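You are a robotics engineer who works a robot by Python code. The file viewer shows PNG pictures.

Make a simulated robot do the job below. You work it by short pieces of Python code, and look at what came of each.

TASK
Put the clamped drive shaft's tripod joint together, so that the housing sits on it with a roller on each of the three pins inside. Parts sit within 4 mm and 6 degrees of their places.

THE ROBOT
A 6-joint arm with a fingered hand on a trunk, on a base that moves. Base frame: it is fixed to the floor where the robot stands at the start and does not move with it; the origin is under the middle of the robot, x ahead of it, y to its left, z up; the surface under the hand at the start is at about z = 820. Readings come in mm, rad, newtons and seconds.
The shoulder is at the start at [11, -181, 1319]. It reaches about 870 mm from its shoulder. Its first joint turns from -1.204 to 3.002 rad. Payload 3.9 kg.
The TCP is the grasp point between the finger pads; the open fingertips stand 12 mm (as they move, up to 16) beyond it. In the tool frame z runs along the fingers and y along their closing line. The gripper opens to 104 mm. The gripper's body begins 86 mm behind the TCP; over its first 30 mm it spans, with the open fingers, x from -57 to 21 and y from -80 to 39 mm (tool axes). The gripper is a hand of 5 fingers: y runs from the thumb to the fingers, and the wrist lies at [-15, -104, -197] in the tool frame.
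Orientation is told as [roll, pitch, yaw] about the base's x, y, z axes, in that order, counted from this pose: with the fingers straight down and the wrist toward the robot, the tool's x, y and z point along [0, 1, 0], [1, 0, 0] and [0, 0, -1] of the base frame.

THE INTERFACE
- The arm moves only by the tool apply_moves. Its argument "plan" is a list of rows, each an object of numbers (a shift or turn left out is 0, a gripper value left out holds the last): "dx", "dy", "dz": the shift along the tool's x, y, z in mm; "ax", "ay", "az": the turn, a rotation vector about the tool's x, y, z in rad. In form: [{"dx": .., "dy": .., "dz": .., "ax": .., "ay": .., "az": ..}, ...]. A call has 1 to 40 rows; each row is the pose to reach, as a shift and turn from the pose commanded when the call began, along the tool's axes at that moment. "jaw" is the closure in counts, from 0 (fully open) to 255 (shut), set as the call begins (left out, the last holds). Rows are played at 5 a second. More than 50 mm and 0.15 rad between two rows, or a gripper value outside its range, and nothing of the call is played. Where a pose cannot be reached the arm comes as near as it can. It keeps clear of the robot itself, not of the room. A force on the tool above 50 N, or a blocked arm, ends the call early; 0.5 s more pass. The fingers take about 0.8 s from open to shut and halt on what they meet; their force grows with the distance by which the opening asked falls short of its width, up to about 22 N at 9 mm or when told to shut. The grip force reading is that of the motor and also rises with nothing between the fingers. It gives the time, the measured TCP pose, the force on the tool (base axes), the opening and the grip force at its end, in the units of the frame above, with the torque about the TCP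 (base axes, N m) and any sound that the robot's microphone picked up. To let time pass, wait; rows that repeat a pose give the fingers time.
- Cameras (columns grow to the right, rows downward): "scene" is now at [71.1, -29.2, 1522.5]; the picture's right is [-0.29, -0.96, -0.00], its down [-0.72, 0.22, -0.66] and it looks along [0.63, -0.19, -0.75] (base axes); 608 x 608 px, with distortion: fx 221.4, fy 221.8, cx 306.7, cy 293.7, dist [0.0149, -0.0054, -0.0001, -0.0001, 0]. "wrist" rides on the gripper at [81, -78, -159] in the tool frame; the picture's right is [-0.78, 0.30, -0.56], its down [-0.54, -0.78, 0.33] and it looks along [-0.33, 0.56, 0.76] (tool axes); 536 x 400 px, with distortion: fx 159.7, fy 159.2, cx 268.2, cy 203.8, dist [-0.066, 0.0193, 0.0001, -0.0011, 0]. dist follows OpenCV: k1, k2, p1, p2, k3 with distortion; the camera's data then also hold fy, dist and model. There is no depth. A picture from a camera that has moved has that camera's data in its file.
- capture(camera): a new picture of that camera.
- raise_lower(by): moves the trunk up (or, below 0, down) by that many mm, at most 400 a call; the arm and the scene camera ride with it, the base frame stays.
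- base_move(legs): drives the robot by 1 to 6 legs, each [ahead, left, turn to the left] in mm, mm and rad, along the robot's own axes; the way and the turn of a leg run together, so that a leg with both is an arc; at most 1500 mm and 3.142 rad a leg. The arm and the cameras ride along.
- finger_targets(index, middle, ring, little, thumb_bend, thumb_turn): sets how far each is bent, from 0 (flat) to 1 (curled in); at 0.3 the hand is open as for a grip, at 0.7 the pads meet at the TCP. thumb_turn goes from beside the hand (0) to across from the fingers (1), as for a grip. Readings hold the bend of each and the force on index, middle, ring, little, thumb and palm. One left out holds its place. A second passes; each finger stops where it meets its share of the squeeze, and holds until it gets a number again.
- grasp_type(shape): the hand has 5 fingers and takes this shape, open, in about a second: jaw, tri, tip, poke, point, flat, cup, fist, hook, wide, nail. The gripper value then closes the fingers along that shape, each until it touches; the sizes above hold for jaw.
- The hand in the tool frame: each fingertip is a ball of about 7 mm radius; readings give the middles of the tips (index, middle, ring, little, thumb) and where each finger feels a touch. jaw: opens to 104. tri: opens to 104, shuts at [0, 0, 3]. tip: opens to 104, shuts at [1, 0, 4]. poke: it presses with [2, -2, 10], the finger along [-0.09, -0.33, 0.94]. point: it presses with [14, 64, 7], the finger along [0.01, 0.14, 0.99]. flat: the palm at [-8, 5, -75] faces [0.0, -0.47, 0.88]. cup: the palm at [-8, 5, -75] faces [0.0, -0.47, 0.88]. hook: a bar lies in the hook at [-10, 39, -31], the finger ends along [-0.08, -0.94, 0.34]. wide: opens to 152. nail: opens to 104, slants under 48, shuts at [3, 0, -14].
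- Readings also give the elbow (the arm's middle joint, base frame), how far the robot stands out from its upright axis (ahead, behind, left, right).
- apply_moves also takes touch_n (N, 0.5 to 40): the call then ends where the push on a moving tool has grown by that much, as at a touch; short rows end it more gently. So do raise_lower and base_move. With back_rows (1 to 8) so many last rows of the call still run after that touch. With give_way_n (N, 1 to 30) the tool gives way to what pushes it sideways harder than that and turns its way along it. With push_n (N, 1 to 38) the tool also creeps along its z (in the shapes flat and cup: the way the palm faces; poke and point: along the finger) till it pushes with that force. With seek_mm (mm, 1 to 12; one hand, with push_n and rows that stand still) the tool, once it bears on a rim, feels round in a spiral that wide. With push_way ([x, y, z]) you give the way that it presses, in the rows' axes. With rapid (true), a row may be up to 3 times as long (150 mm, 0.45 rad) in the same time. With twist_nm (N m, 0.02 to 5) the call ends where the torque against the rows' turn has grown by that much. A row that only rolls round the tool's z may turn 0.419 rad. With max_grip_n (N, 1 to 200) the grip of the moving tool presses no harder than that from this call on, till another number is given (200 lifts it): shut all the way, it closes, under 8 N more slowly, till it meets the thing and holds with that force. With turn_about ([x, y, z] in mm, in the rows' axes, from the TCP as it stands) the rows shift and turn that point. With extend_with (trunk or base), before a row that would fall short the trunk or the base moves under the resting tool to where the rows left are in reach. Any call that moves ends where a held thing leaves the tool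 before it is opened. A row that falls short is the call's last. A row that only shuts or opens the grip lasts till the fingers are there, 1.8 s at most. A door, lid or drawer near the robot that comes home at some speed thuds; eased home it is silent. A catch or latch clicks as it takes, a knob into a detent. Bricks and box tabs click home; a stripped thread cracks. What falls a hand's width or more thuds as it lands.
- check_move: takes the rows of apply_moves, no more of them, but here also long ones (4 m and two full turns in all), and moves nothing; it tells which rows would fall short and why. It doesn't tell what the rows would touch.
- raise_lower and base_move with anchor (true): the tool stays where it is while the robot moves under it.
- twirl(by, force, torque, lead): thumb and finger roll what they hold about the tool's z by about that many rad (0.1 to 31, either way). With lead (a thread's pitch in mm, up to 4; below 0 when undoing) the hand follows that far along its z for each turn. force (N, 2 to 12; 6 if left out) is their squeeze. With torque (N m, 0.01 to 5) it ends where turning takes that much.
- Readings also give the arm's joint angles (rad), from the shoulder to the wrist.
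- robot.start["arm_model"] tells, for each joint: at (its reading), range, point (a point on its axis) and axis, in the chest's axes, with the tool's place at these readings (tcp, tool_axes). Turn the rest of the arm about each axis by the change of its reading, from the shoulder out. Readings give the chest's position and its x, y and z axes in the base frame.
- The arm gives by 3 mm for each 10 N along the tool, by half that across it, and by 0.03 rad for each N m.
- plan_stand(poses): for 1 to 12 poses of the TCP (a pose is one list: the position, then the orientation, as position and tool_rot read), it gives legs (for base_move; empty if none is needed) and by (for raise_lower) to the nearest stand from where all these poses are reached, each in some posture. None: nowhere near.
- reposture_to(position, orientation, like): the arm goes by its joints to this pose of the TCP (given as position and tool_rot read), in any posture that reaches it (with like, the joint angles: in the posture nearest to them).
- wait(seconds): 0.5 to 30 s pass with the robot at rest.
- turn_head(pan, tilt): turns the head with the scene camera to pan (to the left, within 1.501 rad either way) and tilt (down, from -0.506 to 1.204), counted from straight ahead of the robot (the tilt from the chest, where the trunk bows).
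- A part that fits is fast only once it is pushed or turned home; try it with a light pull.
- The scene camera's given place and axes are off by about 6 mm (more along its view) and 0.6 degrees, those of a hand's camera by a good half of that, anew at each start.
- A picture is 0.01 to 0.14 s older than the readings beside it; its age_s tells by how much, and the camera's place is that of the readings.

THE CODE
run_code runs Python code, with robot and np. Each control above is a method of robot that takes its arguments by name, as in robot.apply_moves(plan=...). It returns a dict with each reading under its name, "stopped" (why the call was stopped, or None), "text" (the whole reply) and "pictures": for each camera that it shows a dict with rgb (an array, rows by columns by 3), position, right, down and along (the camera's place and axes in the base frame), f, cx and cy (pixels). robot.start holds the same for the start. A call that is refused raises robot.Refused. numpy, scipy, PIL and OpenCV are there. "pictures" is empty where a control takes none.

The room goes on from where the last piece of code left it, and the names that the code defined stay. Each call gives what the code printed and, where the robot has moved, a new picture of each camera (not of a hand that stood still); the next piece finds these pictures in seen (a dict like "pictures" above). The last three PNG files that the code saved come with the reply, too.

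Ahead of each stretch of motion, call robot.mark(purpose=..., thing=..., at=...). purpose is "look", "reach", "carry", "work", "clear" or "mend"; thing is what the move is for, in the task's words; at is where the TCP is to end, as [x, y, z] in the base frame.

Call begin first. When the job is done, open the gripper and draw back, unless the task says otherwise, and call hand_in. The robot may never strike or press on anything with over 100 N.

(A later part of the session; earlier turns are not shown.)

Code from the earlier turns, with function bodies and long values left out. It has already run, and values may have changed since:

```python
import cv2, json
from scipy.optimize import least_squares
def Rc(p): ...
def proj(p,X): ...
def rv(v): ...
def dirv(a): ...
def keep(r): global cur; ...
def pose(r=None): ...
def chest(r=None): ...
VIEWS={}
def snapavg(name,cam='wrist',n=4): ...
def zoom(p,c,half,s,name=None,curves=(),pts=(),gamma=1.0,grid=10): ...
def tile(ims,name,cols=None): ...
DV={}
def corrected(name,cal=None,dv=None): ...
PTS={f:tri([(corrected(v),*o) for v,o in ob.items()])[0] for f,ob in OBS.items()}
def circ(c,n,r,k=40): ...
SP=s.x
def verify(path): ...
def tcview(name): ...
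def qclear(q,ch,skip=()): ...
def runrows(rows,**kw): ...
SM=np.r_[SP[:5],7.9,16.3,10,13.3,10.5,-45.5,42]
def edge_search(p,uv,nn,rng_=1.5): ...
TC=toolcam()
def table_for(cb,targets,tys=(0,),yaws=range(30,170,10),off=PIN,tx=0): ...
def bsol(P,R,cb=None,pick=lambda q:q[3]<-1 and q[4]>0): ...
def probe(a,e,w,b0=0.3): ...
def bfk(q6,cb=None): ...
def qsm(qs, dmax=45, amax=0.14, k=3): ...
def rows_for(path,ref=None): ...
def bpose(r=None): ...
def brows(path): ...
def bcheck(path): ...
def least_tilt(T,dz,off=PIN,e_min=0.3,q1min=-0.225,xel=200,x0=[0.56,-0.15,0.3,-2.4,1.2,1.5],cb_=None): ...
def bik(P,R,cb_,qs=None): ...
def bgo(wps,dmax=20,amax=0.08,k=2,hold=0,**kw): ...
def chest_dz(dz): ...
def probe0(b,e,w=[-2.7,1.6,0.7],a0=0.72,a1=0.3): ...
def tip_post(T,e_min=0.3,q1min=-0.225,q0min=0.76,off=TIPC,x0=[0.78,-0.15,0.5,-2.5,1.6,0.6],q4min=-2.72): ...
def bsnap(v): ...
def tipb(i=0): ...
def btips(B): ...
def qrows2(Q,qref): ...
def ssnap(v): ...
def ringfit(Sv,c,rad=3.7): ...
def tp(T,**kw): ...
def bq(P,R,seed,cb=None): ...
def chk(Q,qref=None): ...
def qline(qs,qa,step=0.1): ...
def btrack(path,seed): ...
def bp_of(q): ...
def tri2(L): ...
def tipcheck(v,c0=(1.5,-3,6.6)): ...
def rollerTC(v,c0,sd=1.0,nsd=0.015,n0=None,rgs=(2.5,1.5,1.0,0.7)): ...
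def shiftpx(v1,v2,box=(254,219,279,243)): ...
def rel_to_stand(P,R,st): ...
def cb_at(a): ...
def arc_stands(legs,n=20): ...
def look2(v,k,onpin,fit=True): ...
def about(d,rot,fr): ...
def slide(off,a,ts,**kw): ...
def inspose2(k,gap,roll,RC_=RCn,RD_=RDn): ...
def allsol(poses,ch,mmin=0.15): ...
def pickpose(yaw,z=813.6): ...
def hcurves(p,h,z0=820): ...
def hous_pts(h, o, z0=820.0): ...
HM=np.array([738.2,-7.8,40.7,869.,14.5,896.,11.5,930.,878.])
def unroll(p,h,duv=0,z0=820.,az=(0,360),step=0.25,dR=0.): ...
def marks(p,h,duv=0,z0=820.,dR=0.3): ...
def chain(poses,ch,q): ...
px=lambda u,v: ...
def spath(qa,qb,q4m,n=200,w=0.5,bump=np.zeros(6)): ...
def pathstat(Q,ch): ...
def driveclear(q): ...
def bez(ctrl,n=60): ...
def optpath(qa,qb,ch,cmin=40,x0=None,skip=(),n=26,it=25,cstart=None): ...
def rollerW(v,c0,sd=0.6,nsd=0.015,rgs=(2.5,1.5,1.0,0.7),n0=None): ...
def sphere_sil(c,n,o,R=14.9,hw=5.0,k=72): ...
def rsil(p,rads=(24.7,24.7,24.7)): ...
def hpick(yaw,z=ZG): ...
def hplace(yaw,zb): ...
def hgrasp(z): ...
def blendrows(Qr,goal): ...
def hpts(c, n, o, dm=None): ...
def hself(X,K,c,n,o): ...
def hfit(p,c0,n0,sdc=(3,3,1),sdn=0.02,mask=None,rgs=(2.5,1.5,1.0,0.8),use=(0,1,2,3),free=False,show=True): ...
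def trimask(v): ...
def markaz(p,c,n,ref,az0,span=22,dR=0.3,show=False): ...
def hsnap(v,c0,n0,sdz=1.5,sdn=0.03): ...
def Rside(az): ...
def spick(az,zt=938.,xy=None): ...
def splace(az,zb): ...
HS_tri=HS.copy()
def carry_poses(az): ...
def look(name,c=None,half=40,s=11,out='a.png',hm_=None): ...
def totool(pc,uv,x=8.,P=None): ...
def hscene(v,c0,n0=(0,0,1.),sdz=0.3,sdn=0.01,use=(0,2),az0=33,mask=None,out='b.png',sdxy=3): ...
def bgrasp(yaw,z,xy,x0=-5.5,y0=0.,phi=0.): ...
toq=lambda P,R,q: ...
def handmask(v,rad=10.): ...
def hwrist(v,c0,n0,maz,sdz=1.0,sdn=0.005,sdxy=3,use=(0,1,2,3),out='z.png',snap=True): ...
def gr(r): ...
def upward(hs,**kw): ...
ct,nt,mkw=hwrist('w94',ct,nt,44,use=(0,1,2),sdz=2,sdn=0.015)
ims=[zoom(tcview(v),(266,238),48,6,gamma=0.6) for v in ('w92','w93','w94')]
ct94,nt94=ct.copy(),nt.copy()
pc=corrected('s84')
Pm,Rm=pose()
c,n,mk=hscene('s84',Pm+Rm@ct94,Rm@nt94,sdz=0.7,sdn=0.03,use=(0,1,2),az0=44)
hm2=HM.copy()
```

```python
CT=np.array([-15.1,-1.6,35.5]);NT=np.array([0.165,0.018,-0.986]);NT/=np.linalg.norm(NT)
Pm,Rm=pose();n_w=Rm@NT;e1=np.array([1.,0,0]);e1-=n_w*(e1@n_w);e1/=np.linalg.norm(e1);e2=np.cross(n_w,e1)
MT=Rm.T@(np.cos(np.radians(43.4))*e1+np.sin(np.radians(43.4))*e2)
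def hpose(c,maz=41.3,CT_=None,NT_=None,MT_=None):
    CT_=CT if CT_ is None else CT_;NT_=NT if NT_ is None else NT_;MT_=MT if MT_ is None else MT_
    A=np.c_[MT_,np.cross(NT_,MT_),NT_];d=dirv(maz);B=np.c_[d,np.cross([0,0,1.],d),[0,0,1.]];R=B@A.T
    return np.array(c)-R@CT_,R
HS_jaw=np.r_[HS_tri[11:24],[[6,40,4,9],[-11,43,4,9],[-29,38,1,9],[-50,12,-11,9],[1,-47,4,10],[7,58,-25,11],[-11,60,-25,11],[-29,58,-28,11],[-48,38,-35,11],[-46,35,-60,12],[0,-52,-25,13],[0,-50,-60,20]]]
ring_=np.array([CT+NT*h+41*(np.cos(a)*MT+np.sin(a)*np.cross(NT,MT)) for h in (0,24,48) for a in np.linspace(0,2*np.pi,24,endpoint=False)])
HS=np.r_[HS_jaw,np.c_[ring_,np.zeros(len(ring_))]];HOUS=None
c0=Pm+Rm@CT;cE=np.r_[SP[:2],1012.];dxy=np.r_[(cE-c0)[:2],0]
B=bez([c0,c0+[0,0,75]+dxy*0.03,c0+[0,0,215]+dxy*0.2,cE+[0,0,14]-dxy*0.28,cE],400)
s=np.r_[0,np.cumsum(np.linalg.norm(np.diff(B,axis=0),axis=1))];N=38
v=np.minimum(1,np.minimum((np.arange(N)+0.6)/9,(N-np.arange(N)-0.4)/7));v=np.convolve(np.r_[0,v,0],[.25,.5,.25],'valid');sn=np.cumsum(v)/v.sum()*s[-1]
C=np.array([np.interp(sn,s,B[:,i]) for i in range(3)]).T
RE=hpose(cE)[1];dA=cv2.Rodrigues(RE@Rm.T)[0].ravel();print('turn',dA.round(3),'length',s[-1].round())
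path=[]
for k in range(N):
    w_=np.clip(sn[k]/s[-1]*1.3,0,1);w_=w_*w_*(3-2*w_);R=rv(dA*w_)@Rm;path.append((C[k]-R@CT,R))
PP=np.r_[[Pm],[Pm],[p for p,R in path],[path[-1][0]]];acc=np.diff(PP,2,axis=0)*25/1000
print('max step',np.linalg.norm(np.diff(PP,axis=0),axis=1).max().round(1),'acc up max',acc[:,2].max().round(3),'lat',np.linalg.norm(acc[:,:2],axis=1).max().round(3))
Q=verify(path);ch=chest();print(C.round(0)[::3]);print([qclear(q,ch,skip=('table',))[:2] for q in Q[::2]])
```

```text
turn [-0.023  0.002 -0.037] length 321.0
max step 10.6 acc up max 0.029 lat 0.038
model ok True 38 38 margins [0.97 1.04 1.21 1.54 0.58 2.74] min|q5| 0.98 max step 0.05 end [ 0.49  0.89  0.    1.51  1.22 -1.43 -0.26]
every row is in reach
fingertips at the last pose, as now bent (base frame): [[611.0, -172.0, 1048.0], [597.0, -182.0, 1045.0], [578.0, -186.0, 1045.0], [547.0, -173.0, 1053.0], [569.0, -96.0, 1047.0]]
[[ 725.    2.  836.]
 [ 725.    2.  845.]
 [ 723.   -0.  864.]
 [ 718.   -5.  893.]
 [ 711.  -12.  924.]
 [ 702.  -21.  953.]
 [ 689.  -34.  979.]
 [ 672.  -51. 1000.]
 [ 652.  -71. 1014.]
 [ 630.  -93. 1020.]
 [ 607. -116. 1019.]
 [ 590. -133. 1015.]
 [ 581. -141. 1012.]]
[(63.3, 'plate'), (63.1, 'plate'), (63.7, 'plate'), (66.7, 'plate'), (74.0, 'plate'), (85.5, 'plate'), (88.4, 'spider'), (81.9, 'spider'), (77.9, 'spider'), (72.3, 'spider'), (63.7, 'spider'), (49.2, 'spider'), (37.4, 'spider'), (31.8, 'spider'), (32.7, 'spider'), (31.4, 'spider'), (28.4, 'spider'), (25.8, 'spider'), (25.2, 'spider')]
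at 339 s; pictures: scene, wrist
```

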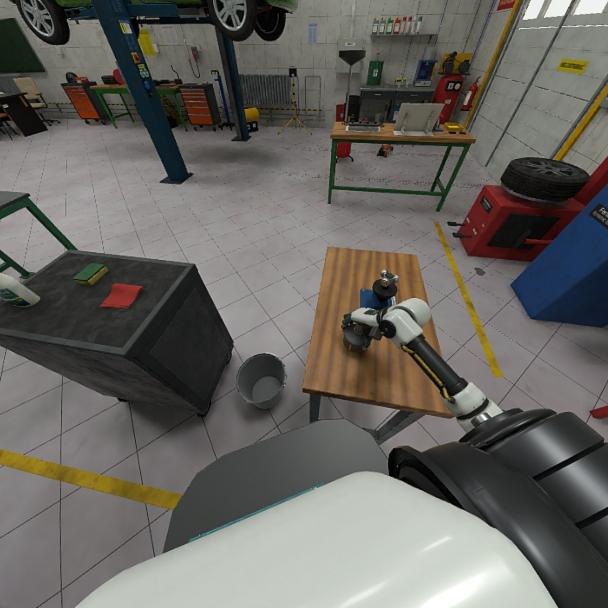

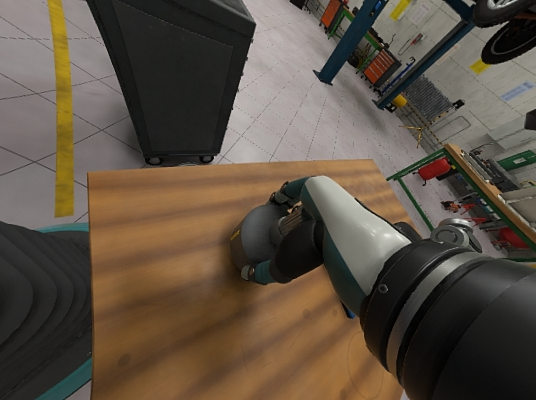

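```python
def seg(s0,s1,steps_):
    st=np.array(steps_,float);sn=s0+np.cumsum(st)/st.sum()*(s1-s0);out=[]
    for x in sn:
        c=np.array([np.interp(x,s,B[:,i]) for i in range(3)]);w_=np.clip(x/s[-1]*1.3,0,1);w_=w_*w_*(3-2*w_);R=rv(dA*w_)@R94;out.append((c-R@CT,R))
    return out
R94=Rm.copy();ref0=(Pm.copy(),Rm.copy())
p1=seg(0,56,[1,2.5,4,5.5,7,8,8,7,5.5,4,2.5,1])
robot.mark(purpose='carry',thing='housing',at=[float(v) for v in hpose(cE)[0]])
r=keep(robot.apply_moves(plan=rows_for(p1+[p1[-1]]*2)));gr(r)
ct,nt,mkw=hwrist('w95',CT,NT,43,use=(0,1,2),sdz=2,sdn=0.015);print(shiftpx('w94','w95',(232,215,275,255)),shiftpx('w94','w95',(231,226,243,243)))
ims=[zoom(tcview(v),(266,238),48,6,gamma=0.6) for v in ('w94','w95')];tile(ims,'a.png');print(p1[-1][0])
```

```text
None bend [0.45, 0.42, 0.46, 0.65, 0.4, 0.98] forces [10.0, 5.4, 5.3, 3.9, 21.6, 0.2] F [0.4, -0.36, -15.85] T [0.0, -0.17, 0.0] pos [726.3, -1.5, 927.9] [0.175, 0.002, -1.081] 
   tips [[5.9, 40.1, 3.9], [-11.6, 43.4, 4.2], [-28.9, 38.0, 1.0], [-50.0, 12.2, -10.8], [1.3, -46.8, 3.6]] 
    ['touch: [[5.1, 35.5, 3.4], [-10.8, 37.4, 3.9], [-25.6, 33.2, 1.6], [-45.7, 11.0, -10.7], [1.1, -42.4, 1.2]]']
housing [-14.93  -1.63  35.68] [ 0.165  0.02  -0.986] [ 40.9   47.85  11.15 110.8 ] 65 sd [0.24 0.36 0.78] [0.005 0.008]
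mark [43.4 43.6] | world rim [718.    -3.99 890.17] axis [ 0.002 -0.024  1.   ]
(0.988, array([0.014, 0.163])) (0.928, array([ 0.275, -0.171]))
[727.288  -1.543 927.585]
at 342 s; pictures: scene, wrist, z.png, a.png
```

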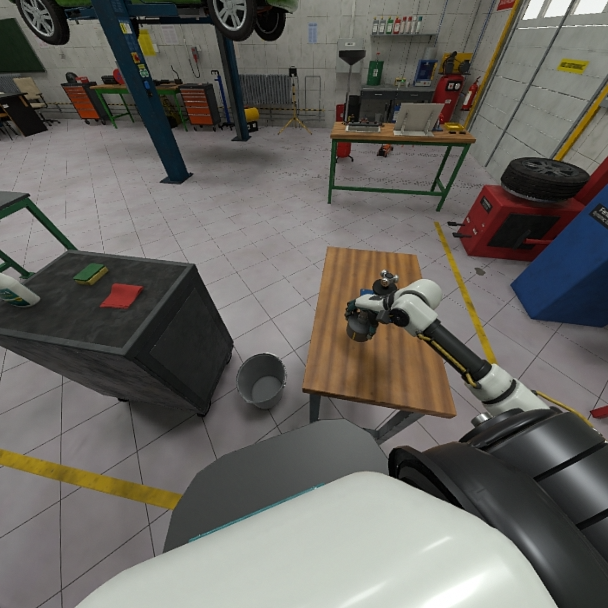

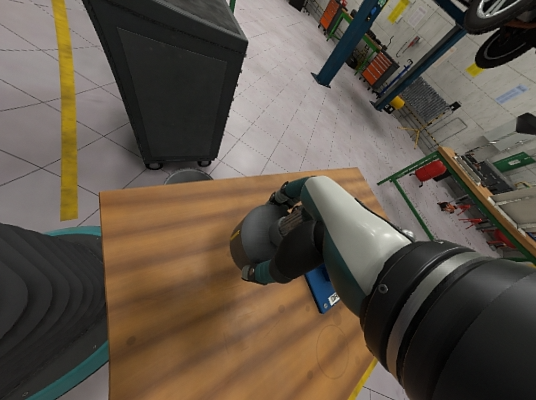

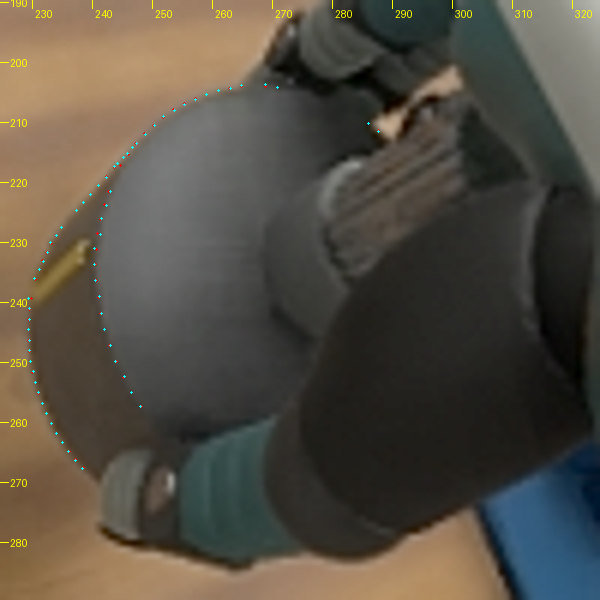

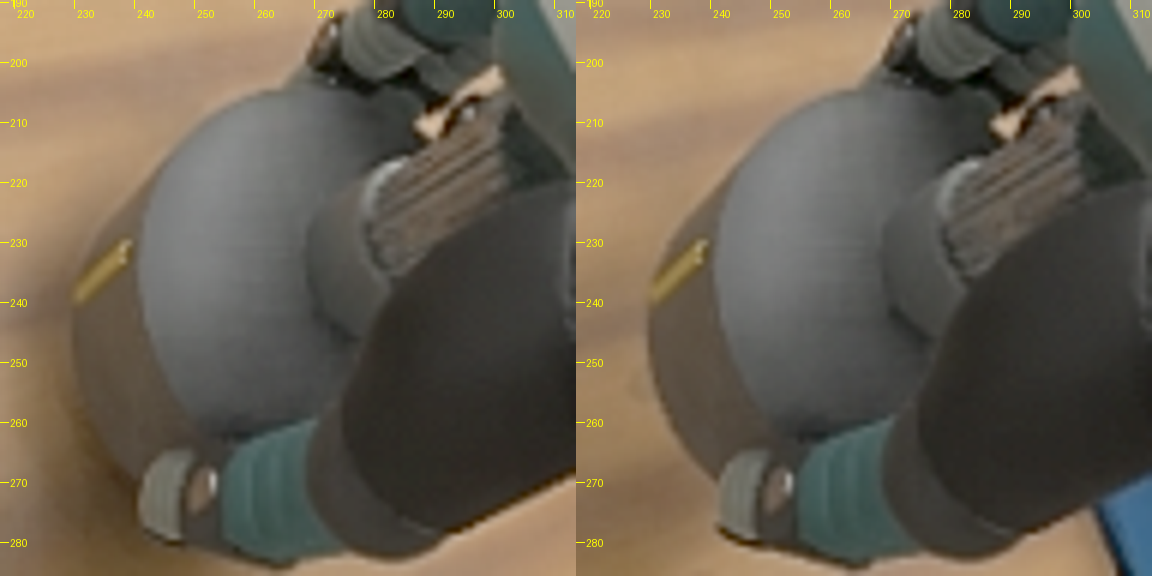

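```python
st=[1,2.5,4,5.5,7]+[8]*29+[7,5.5,4,2.5,1.5,0.7]
p2=seg(56,s[-1],st);print(len(p2),(s[-1]-56)/sum(st))
rows=rows_for(p2,ref=p1[-1]);r=runrows(rows);gr(r);print('out of reach' in r['text'],p2[-1][0])
ct,nt,mkw=hwrist('w96',CT,NT,41.3,use=(0,1,2),sdz=2,sdn=0.015);print(shiftpx('w95','w96',(232,215,275,255)))
snapavg('s85','scene',10);pc=corrected('s85');Pm,Rm=pose()
zoom(pc,proj(pc,[*SP[:2],1000])[0],40,12,'a.png',gamma=0.6,curves=rsil(pc)+[(proj(pc,circ(Pm+Rm@CT,Rm@NT,40.9,72)),'red')])
```

```text
40 0.9702577560593076
(np.float64(7.8), np.float64(0.002), 40)
stopped: None | clock: 350.9 | position: [587.1, -138.9, 1052.0] | tool_rot: [0.163, -0.016, -1.116] | contact_force: [0.3, -0.2, -15.2] | wrist_torque: [0.01, -0.15, 0.05] | gripper_width: 71.9 | finger_force: 23.2 | fingertips: [[5.9, 40.1, 3.9], [-11.6, 43.4, 4.2], [-28.9, 38.0, 1.0], [-50.0, 12.2, -10.8], [1.3, -46.8, 3.6]] | finger forces: [9.9, 5.3, 5.3, 3.8, 21.4, 0.1] | joint angles: [0.485, 0.899, 0.0, 1.536, 1.223, -1.438, -0.239] | robot x, y, heading: [972.1, 423.9, -1.439] | chest position: [962.2, 452.3, 1316.1]
['gripper_width: 71.9', 'finger_force: 23.2', 'finger forces: [9.9, 5.3, 5.3, 3.8, 21.4, 0.1]', 'fingertips: [[5.9, 40.1, 3.9], [-11.6, 43.4, 4.2], [-28.9, 38.0, 1.0], [-50.0, 12.2, -10.8], [1.3, -46.8, 3.6]]', 'touch: [[5.3, 35.6, 3.7], [-11.6, 37.6, 3.9], [-25.5, 34.4, 1.1], [-46.2, 10.9, -11.1], [0.7, -42.4, 1.4]]']
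None bend [0.45, 0.42, 0.46, 0.65, 0.4, 0.98] forces [9.9, 5.3, 5.3, 3.8, 21.4, 0.1] F [0.3, -0.2, -15.2] T [0.01, -0.15, 0.05] pos [587.1, -138.9, 1052.0] [0.163, -0.016, -1.116] 
   tips [[5.9, 40.1, 3.9], [-11.6, 43.4, 4.2], [-28.9, 38.0, 1.0], [-50.0, 12.2, -10.8], [1.3, -46.8, 3.6]] 
    ['touch: [[5.3, 35.6, 3.7], [-11.6, 37.6, 3.9], [-25.5, 34.4, 1.1], [-46.2, 10.9, -11.1], [0.7, -42.4, 1.4]]']
False [ 589.212 -138.949 1049.528]
housing [-14.43  -2.44  35.69] [ 0.152  0.028 -0.988] [ 40.9   47.85  11.15 110.8 ] 64 sd [0.3  0.45 0.95] [0.005 0.008]
mark [41.1 41.1] | world rim [ 578.7  -140.96 1014.4 ] axis [-0.004 -0.016  1.   ]
(0.986, array([ 0.081, -0.176]))
at 351 s; pictures: scene, wrist, z.png, a.png
```

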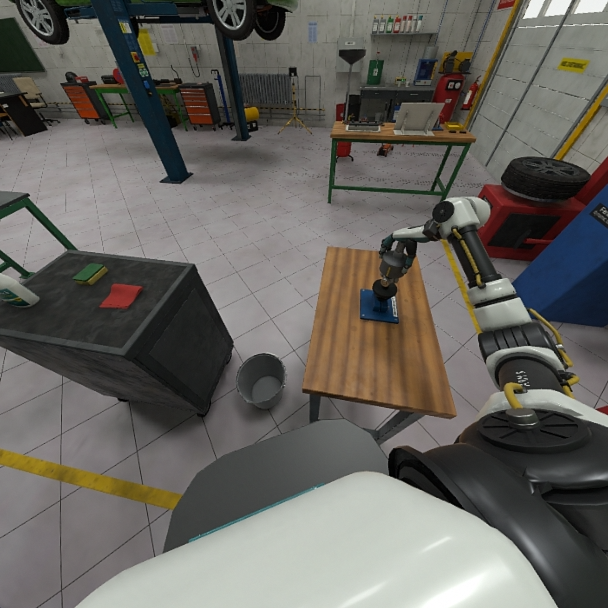

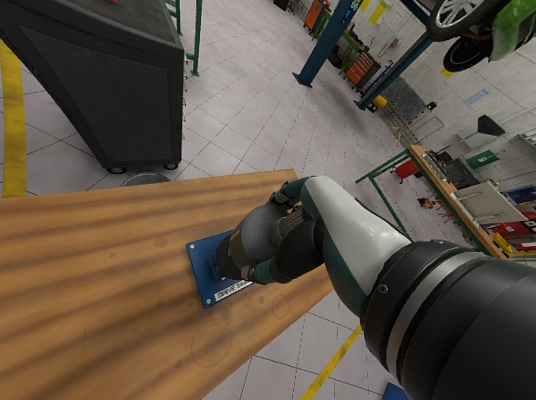

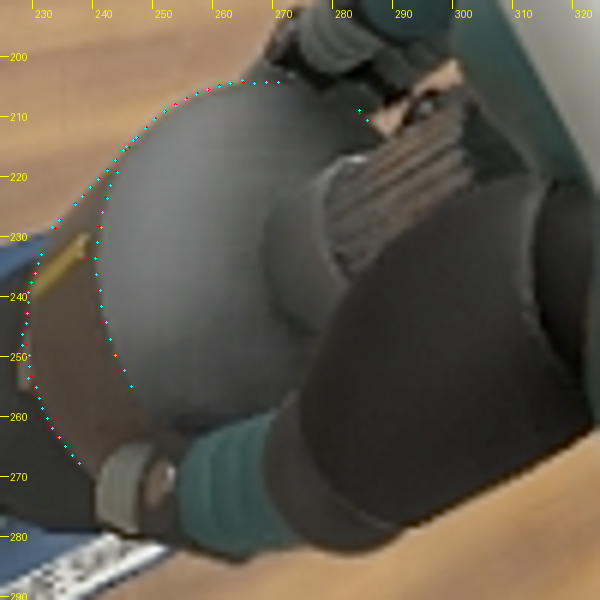

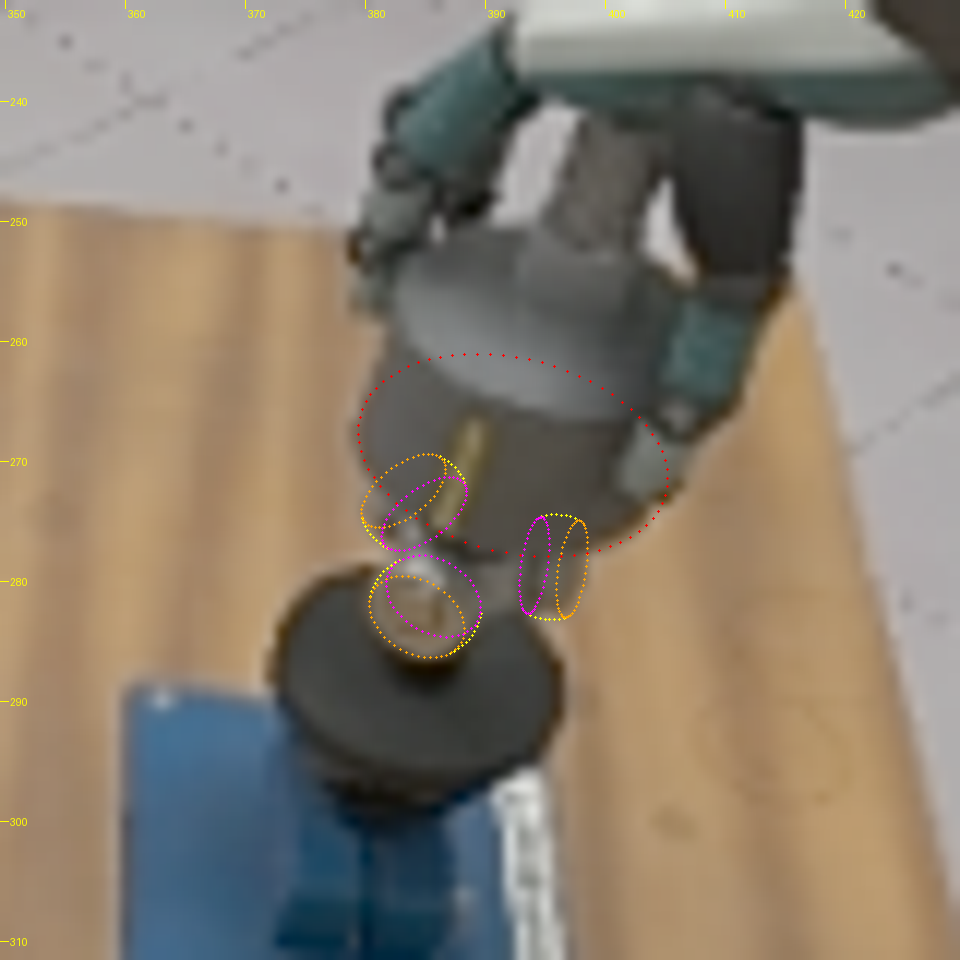

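```python
print({k:np.round(v,1) for k,v in PTS.items()});print(SM)
pw=corrected('w96')
im=zoom(pw,(235,262),(60,55),9,gamma=0.5,curves=rsil(pw)+[(proj(pw,circ(np.r_[SP[:2],928],np.array([0,0,1.]),42.7,90)),'lime')],pts=[proj(pw,v)[0] for v in PTS.values()]);im.save('a.png')
```

```text
{'bnl': array([546.3, -62.1, 832.7]), 'bnr': array([ 504. , -183.2,  832.6]), 'bfr': array([ 615.5, -221.7,  832.6]), 'rR': array([ 486.1, -365.4,  829.6]), 'rF': array([ 787.7, -132. ,  829.7]), 'rL': array([801.7, 112.7, 829.6]), 'st1': array([ 458.4, -148.9,  819.8]), 'st2': array([ 468. , -210.4,  819.9]), 'ring': array([ 409.2, -170.3,  820.8]), 'top': array([ 580.7, -141.9,  986.4]), 'stem': array([738. ,  -8.6, 931. ])}
[ 580.689 -142.082  974.189  161.305   30.284    7.615   16.373    9.939   12.299   13.336  -46.112   42.738]
at 351 s; pictures: a.png
```

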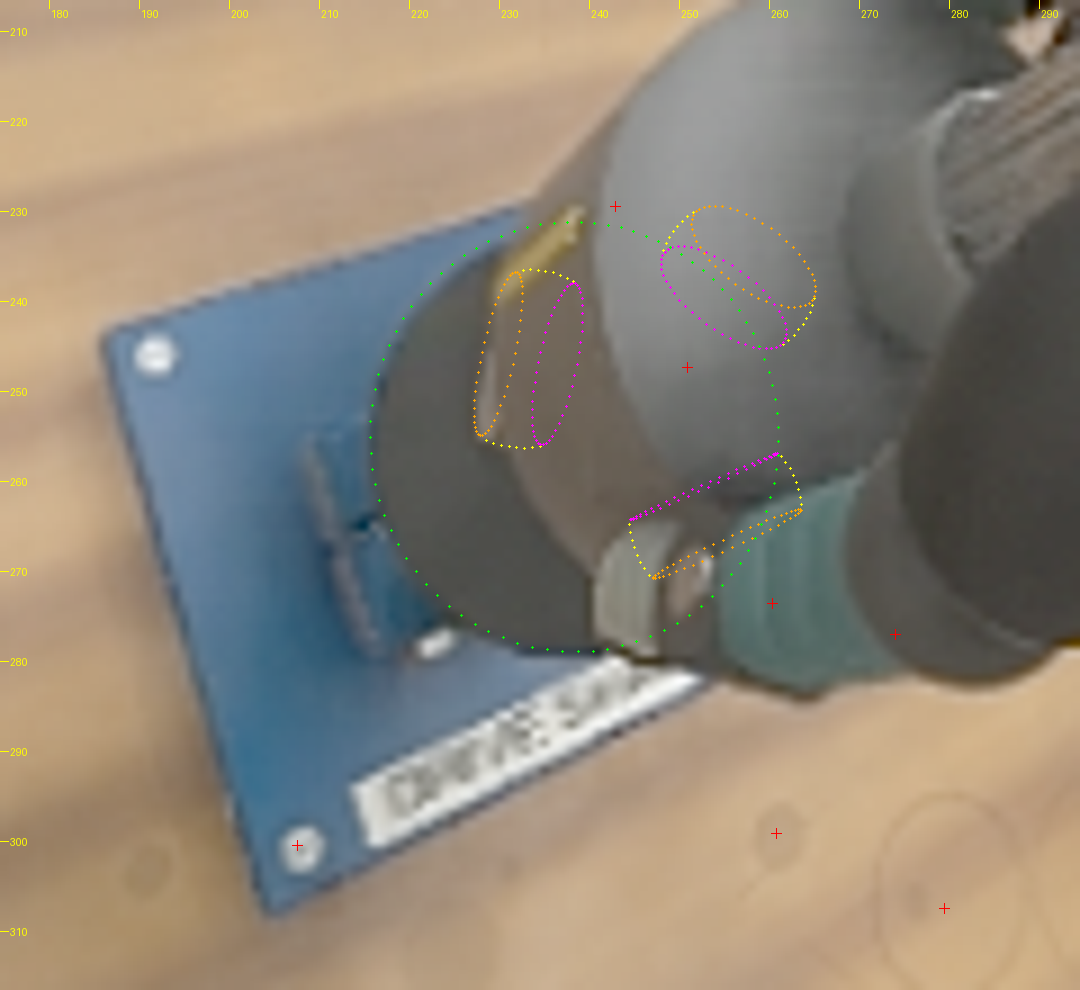

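```python
PTS['bfl']=PTS['bnl']+PTS['bfr']-PTS['bnr']
def blob(p,uv,rad=4.2,dark=False):
    I=p['rgb'].astype(float)[...,0];uv=np.array(uv,float)
    for it in range(5):
        x0,y0=np.round(uv).astype(int);ys,xs=np.mgrid[y0-7:y0+8,x0-7:x0+8];a=I[ys,xs];d=np.hypot(xs-uv[0],ys-uv[1])
        bg=np.median(a[(d>rad-0.6)&(d<rad+0.4)]);w_=(bg-a if dark else a-bg);w_=np.clip(w_,0,0.55*w_[d<rad].max())*(d<rad-0.4)
        uv=np.array([(w_*xs).sum(),(w_*ys).sum()])/w_.sum()
    return uv
def hous_occ(p,X,c,n,R_=42.2):
    o=p['position'];occ=np.zeros(len(X),bool)
    for h in np.linspace(0,48,7):
        cc=c+n*h;t=((cc-o)@n)/((X-o)@n);Y=o+(X-o)*t[:,None];occ|=(np.linalg.norm(Y-cc,axis=1)<R_)&(t<1)
    return occ
def cam2world(v,Xt,vec=False):
    p=corrected(v);A=Rc(p).T@Rc(TC)
    return A@Xt if vec else p['position']+A@(Xt-TC['position'])
def regboot(v,feats=('bnl','bfl','st1'),show='a.png',ct_=None,nt_=None):
    ct_=CT if ct_ is None else ct_;nt_=NT if nt_ is None else nt_;DV[v]=np.zeros(6);hm_=handmask(v)
    for rg in (1.6,1.0,0.8):
        p=corrected(v);A=Rc(p).T@Rc(TC);c=cam2world(v,ct_);n=cam2world(v,nt_,True)
        a=np.linspace(0,2*np.pi,120,endpoint=False)[:,None];e=np.c_[np.cos(a),np.sin(a),0*a];X=np.r_[SP[:2],SM[2]+SM[10]]+SM[11]*e;T=np.c_[-np.sin(a),np.cos(a),0*a]
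        Xt=(X-p['position'])@A+TC['position'];uv=proj(p,X);vis=~hous_occ(p,X,c,n,43)&~hm_(Xt,uv)
        t=proj(p,X+T*0.2)-uv;t/=np.linalg.norm(t,axis=1,keepdims=True);nn=np.c_[-t[:,1],t[:,0]]
        i=np.where(vis)[0];off_,g=edge_search(p,uv[i],nn[i],rg);k=g>9;i=i[k];m=uv[i]+off_[k,None]*nn[i];w_=np.minimum(g[k]/30,1)
        ob={f:blob(p,proj(p,PTS[f])[0],dark=f.startswith('st'),rad=4.2 if f[0]=='b' else 5.2) for f in feats}
        def res(x):
            q=corrected(v,dv={v:x})
            return np.concatenate([x/[1.2,1.2,1.2,3,3,3],((proj(q,X[i])-m)*nn[i]).sum(1)*w_/0.5]+[(proj(q,PTS[f])[0]-ob[f])/(0.25 if f[0]=='b' else 0.5) for f in feats])
        so=least_squares(res,DV[v],loss='soft_l1',f_scale=1.5);DV[v]=so.x
    p=corrected(v);print(v,'edges',len(i),'dv',DV[v].round(2),{f:(ob[f]-proj(p,PTS[f])[0]).round(2) for f in feats},'edge rms',np.std(((proj(p,X[i])-m)*nn[i]).sum(1)).round(2))
    c=cam2world(v,ct_);n=cam2world(v,nt_,True);mm=cam2world(v,MT,True)
    print('rim centre',c.round(2),'offset',(c[:2]-SP[:2]).round(2),'axis',n.round(4),'mark az',np.degrees(np.arctan2(mm[1],mm[0])).round(2))
    zoom(p,proj(p,np.r_[SP[:2],900])[0],(56,50),10,show,gamma=0.5,curves=rsil(p)+[(proj(p,X[i]),'lime'),(m,'cyan'),(proj(p,circ(c,n,40.9,90)),'red')],pts=[proj(p,PTS[f])[0] for f in feats]);return c,n
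# in-hand pose from the clean views, and the change since then
print([shiftpx('w95','w96',b) for b in ((232,226,243,241),(262,214,300,245),(238,208,262,240))])
CT=np.array([-14.95,-1.63,35.6]);NT=np.array([0.165,0.019,-0.986]);NT/=np.linalg.norm(NT);MT=MT-NT*(MT@NT);MT/=np.linalg.norm(MT)
cw,nw=regboot('w96');print('by readings',(pose()[0]+pose()[1]@CT).round(2))
```

```text
[(0.944, array([ 0.075, -0.223])), (0.935, array([ 0.22 , -0.014])), (0.938, array([ 0.064, -0.043]))]
w96 edges 43 dv [ 1.02 -1.88 -0.02 -1.   -3.75 -0.65] {'bnl': array([ 0.44, -0.14]), 'bfl': array([ 0.52, -0.5 ]), 'st1': array([-0.01, -0.21])} edge rms 0.22
rim centre [ 579.52 -142.26 1014.2 ] offset [-1.17 -0.18] axis [ 0.002 -0.007  1.   ] mark az 41.45
by readings [ 578.59 -141.92 1014.42]
at 351 s; pictures: a.png
```

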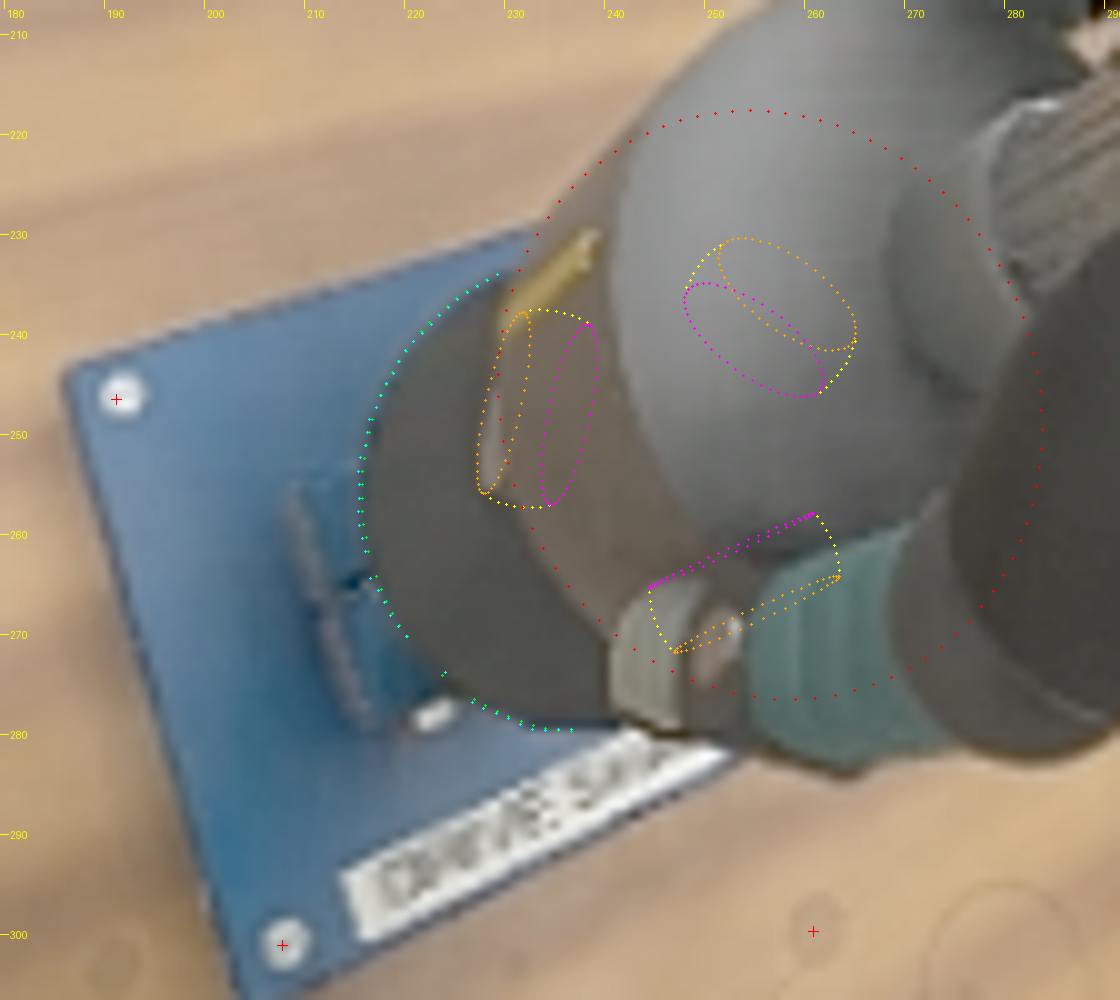

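```python
def scenecheck(v,c0,n0,sdz=0.4,out='b.png'):
    pc=corrected(v);o=pc['position']
    a=np.linspace(0,2*np.pi,120,endpoint=False)[:,None];e=np.c_[np.cos(a),np.sin(a),0*a];T=np.c_[-np.sin(a),np.cos(a),0*a];X=np.r_[SP[:2],SM[2]+SM[10]]+SM[11]*e
    az=np.degrees(a.ravel());sel=((az>110)&(az<175))|((az>285)|(az<10));d=np.zeros(2)
    for rg in (1.3,0.9):
        uv=proj(pc,X+np.r_[d,0]);t=proj(pc,X+np.r_[d,0]+T*0.2)-uv;t/=np.linalg.norm(t,axis=1,keepdims=True);nn=np.c_[-t[:,1],t[:,0]]
        i=np.where(sel&~hous_occ(pc,X,c0,n0,44))[0];off_,g=edge_search(pc,uv[i],nn[i],rg);k=g>9;i=i[k];m=uv[i]+off_[k,None]*nn[i]
        so=least_squares(lambda x:np.r_[((proj(pc,X[i]+np.r_[x[:2],0]+e[i]*x[2])-m)*nn[i]).sum(1)/0.2,x[:2]/2,x[2]/1.],np.zeros(3),loss='soft_l1');d=so.x[:2]
    print('boot seen at offset',so.x.round(2),len(i))
    P_,R_=VIEWS[v]['tcp'];S=[np.r_[P_+R_@h[:3],h[3]+1.5] for h in np.r_[HS_jaw[13:]]]
    def mask(X,uv):
        D=X-o;Ln=np.linalg.norm(D,axis=1);D=D/Ln[:,None];occ=np.zeros(len(X),bool)
        for s_ in S: tt=D@(s_[:3]-o);occ|=(np.linalg.norm(o+D*tt[:,None]-s_[:3],axis=1)<s_[3])
        return occ
    c,n,im=hfit(pc,c0,n0,sdc=(3,3,sdz),sdn=0.015,use=(0,1,2),rgs=(1.3,0.9,0.8),mask=mask);im.save(out)
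    print('offset from the boot',(c[:2]-SP[:2]-d).round(2),'mark',np.round(markaz(pc,c,n,np.array([1.,0,0]),41.3),1));return c,n
scenecheck('s85',cw,nw)
pc=corrected('s85');zoom(pc,proj(pc,[*SP[:2],980])[0],24,20,'a.png',gamma=0.8)
```

```text
boot seen at offset [3.53 2.76 0.27] 50
housing [ 579.95 -141.96 1014.  ] [-0.004 -0.017  1.   ] [ 40.9   47.85  11.15 110.8 ] 75 sd [0.54 0.72 0.46] [0.009 0.01 ]
offset from the boot [-4.27 -2.64] mark [41.2 41.4]
at 351 s; pictures: b.png, a.png
```

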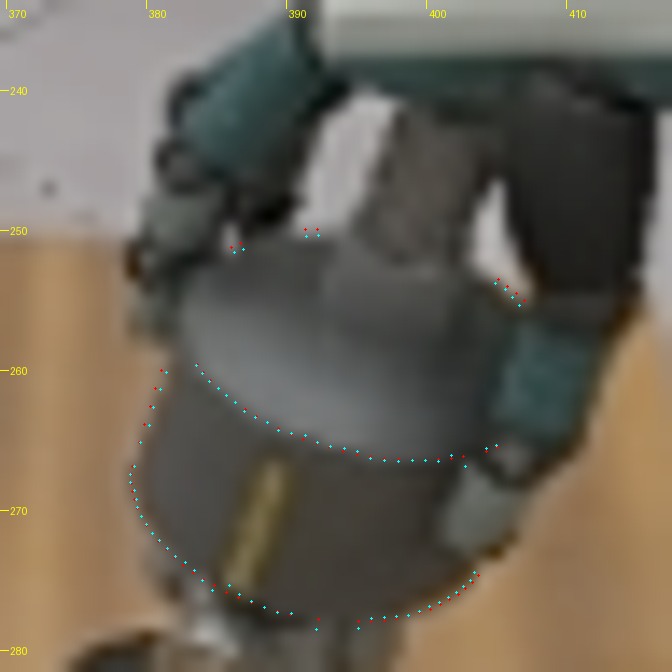

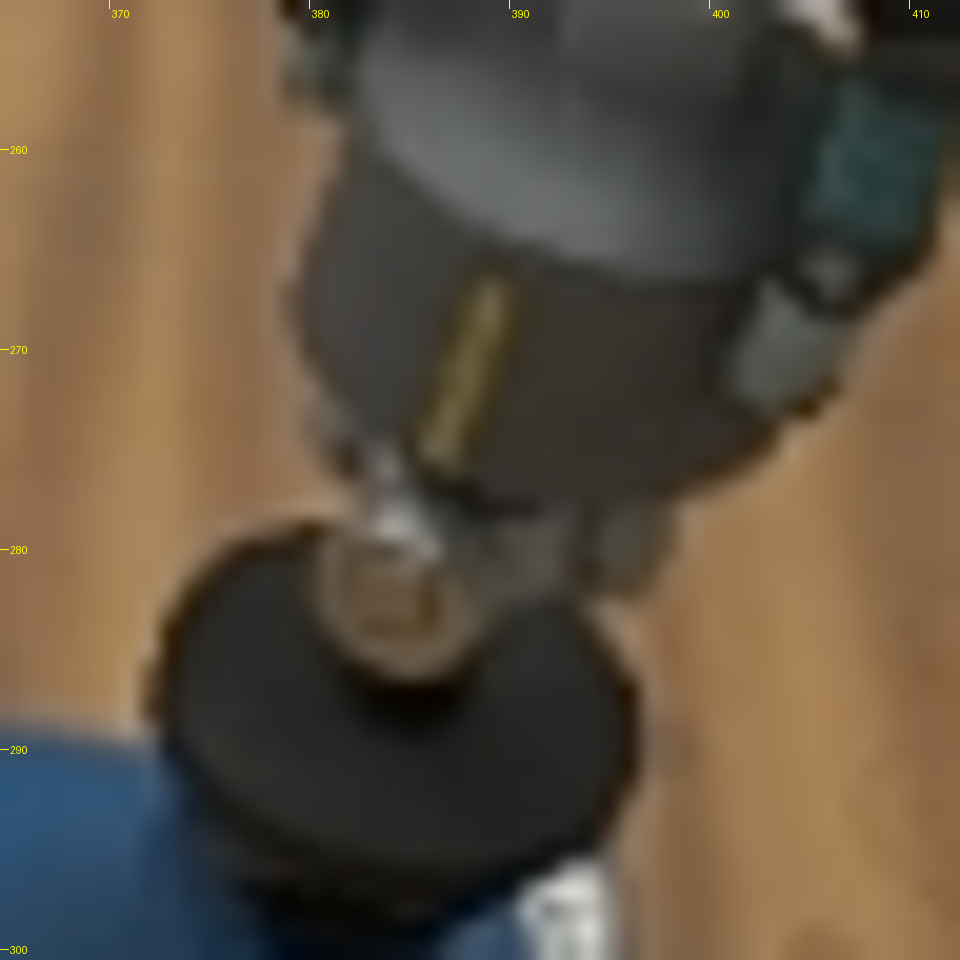

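```python
def bootfit(v,occ=None):
    pc=corrected(v);a=np.linspace(0,2*np.pi,120,endpoint=False)[:,None];e=np.c_[np.cos(a),np.sin(a),0*a];T=np.c_[-np.sin(a),np.cos(a),0*a];X=np.r_[SP[:2],SM[2]+SM[10]]+SM[11]*e
    az=np.degrees(a.ravel());sel=((az>140)&(az<190))|((az>275)&(az<330));d=np.zeros(2)
    for rg in (1.0,0.8):
        uv=proj(pc,X+np.r_[d,0]);t=proj(pc,X+np.r_[d,0]+T*0.2)-uv;t/=np.linalg.norm(t,axis=1,keepdims=True);nn=np.c_[-t[:,1],t[:,0]]
        i=np.where(sel)[0];off_,g=edge_search(pc,uv[i],nn[i],rg);k=g>9;i=i[k];m=uv[i]+off_[k,None]*nn[i]
        so=least_squares(lambda x:np.r_[((proj(pc,X[i]+np.r_[x[:2],0]+e[i]*x[2])-m)*nn[i]).sum(1)/0.2,x[:2]/3,x[2]/0.5],np.zeros(3),loss='soft_l1');d=so.x[:2]
    print(v,'boot offset',so.x.round(2),len(i));return zoom(pc,proj(pc,[*SP[:2],960])[0],20,16,gamma=0.7,curves=rsil(pc)+[(proj(pc,X),'lime'),(m,'cyan')])
tile([bootfit(v) for v in ('s76','s82','s85')],'a.png')
print(shiftpx('s82','s85',(370,286,398,303)),proj(corrected('s85'),[*SP[:2],928])-proj(corrected('s82'),[*SP[:2],928]))
```

```text
s76 boot offset [ 0.56 -1.12 -0.68] 35
s82 boot offset [ 0.67 -0.92 -0.6 ] 35
s85 boot offset [ 0.54 -1.16 -0.71] 35
(0.983, array([0.13 , 0.198])) [[0.065 0.147]]
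at 351 s; pictures: a.png
```

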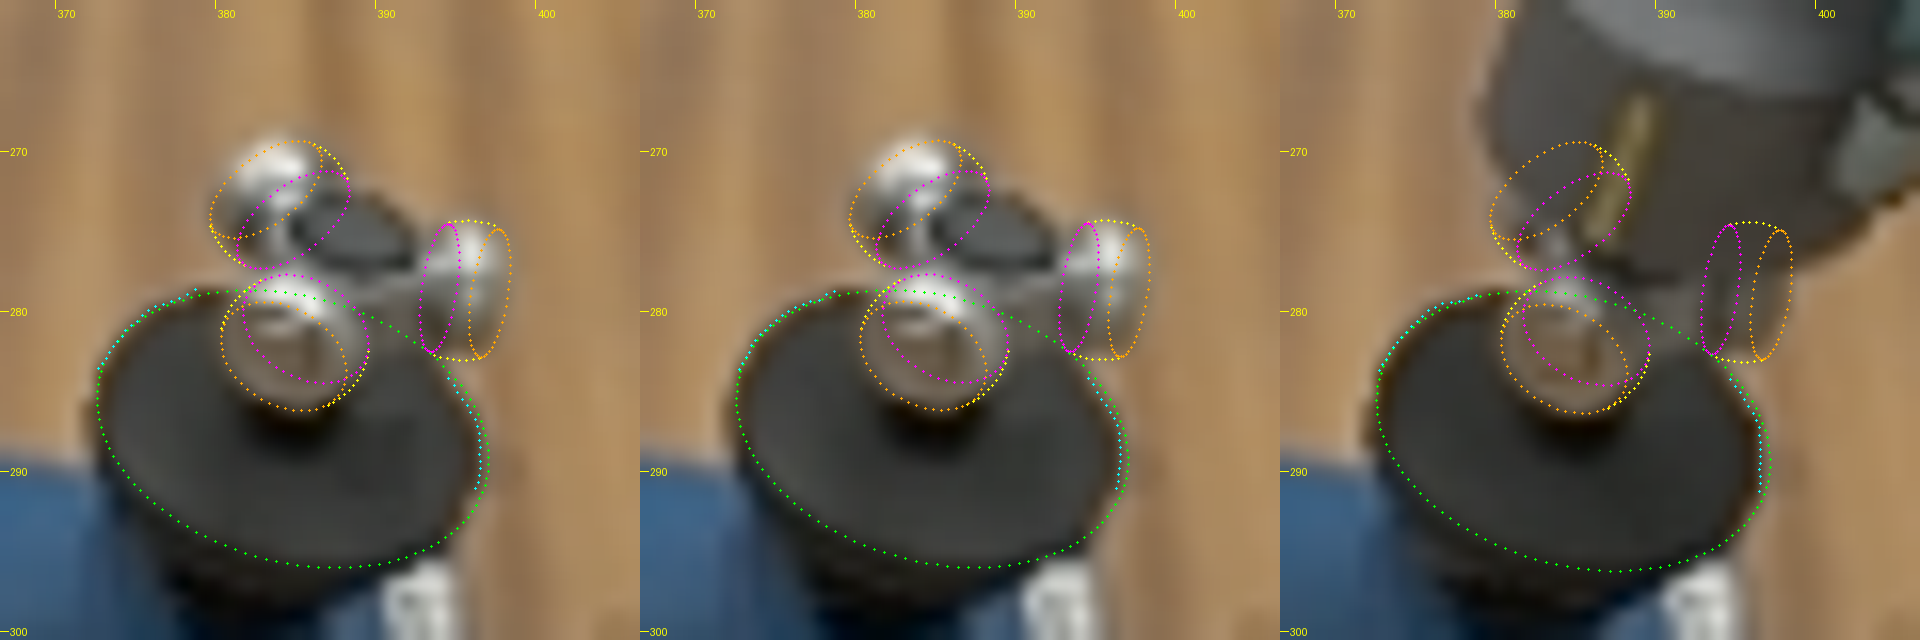

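```python
def hmove(d,rotw,steps_,hold=2,**kw):
    Pm,Rm=pose();c=Pm+Rm@CT;st=np.cumsum(steps_)/np.sum(steps_);path=[]
    for t in st:
        tl=min(1,t*1.4);R=rv(np.array(rotw)*tl)@Rm;path.append((c+np.array(d)*[tl,tl,t]-R@CT,R))
    r=keep(robot.apply_moves(plan=rows_for(path+[path[-1]]*hold),**kw));gr(r);return r
r=hmove([1.2,-0.3,-21.],[-0.009,0,0],[1,2.5,4,4,4,3,2,1,0.5])
snapavg('w97');snapavg('s86','scene',10)
print([shiftpx('w95','w97',b) for b in ((232,226,243,241),(262,214,300,245),(238,208,262,240))])
cw,nw=regboot('w97');print('by readings',(pose()[0]+pose()[1]@CT).round(2))
c_s,n_s=scenecheck('s86',cw,nw)
pc=corrected('s86');zoom(pc,proj(pc,[*SP[:2],985])[0],24,20,'z.png',gamma=0.8,curves=rsil(pc))
```

```text
None bend [0.45, 0.42, 0.46, 0.65, 0.4, 0.98] forces [10.1, 5.3, 5.3, 3.9, 21.3, 0.2] F [-0.03, 0.3, -15.26] T [0.0, -0.12, 0.01] pos [588.6, -138.2, 1031.5] [0.166, -0.021, -1.114] 
   tips [[5.9, 40.1, 3.9], [-11.6, 43.4, 4.2], [-28.9, 38.0, 1.0], [-50.0, 12.2, -10.8], [1.3, -46.8, 3.6]] 
    ['touch: [[4.9, 36.1, 4.3], [-9.8, 38.5, 4.2], [-25.9, 34.0, 0.2], [-45.7, 11.8, -10.6], [0.8, -42.6, 0.8]]']
[(0.927, array([ 0.021, -0.196])), (0.954, array([0.196, 0.173])), (0.936, array([-0.086,  0.184]))]
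w97 edges 41 dv [ 1.19 -1.18  0.04 -1.27 -4.29 -0.62] {'bnl': array([ 0.45, -0.06]), 'bfl': array([ 0.78, -0.61]), 'st1': array([-0.01, -0.12])} edge rms 0.23
rim centre [ 581.13 -143.27  993.89] offset [ 0.44 -1.19] axis [-0.002 -0.003  1.   ] mark az 41.43
by readings [ 580.28 -141.35  993.89]
boot seen at offset [3.14 2.42 0.02] 49
housing [ 582.16 -141.71  993.82] [-0.01  -0.011  1.   ] [ 40.9   47.85  11.15 110.8 ] 69 sd [0.58 0.71 0.4 ] [0.01  0.011]
offset from the boot [-1.67 -2.05] mark [41.2 41.4]
at 353 s; pictures: scene, wrist, a.png, b.png, z.png
```

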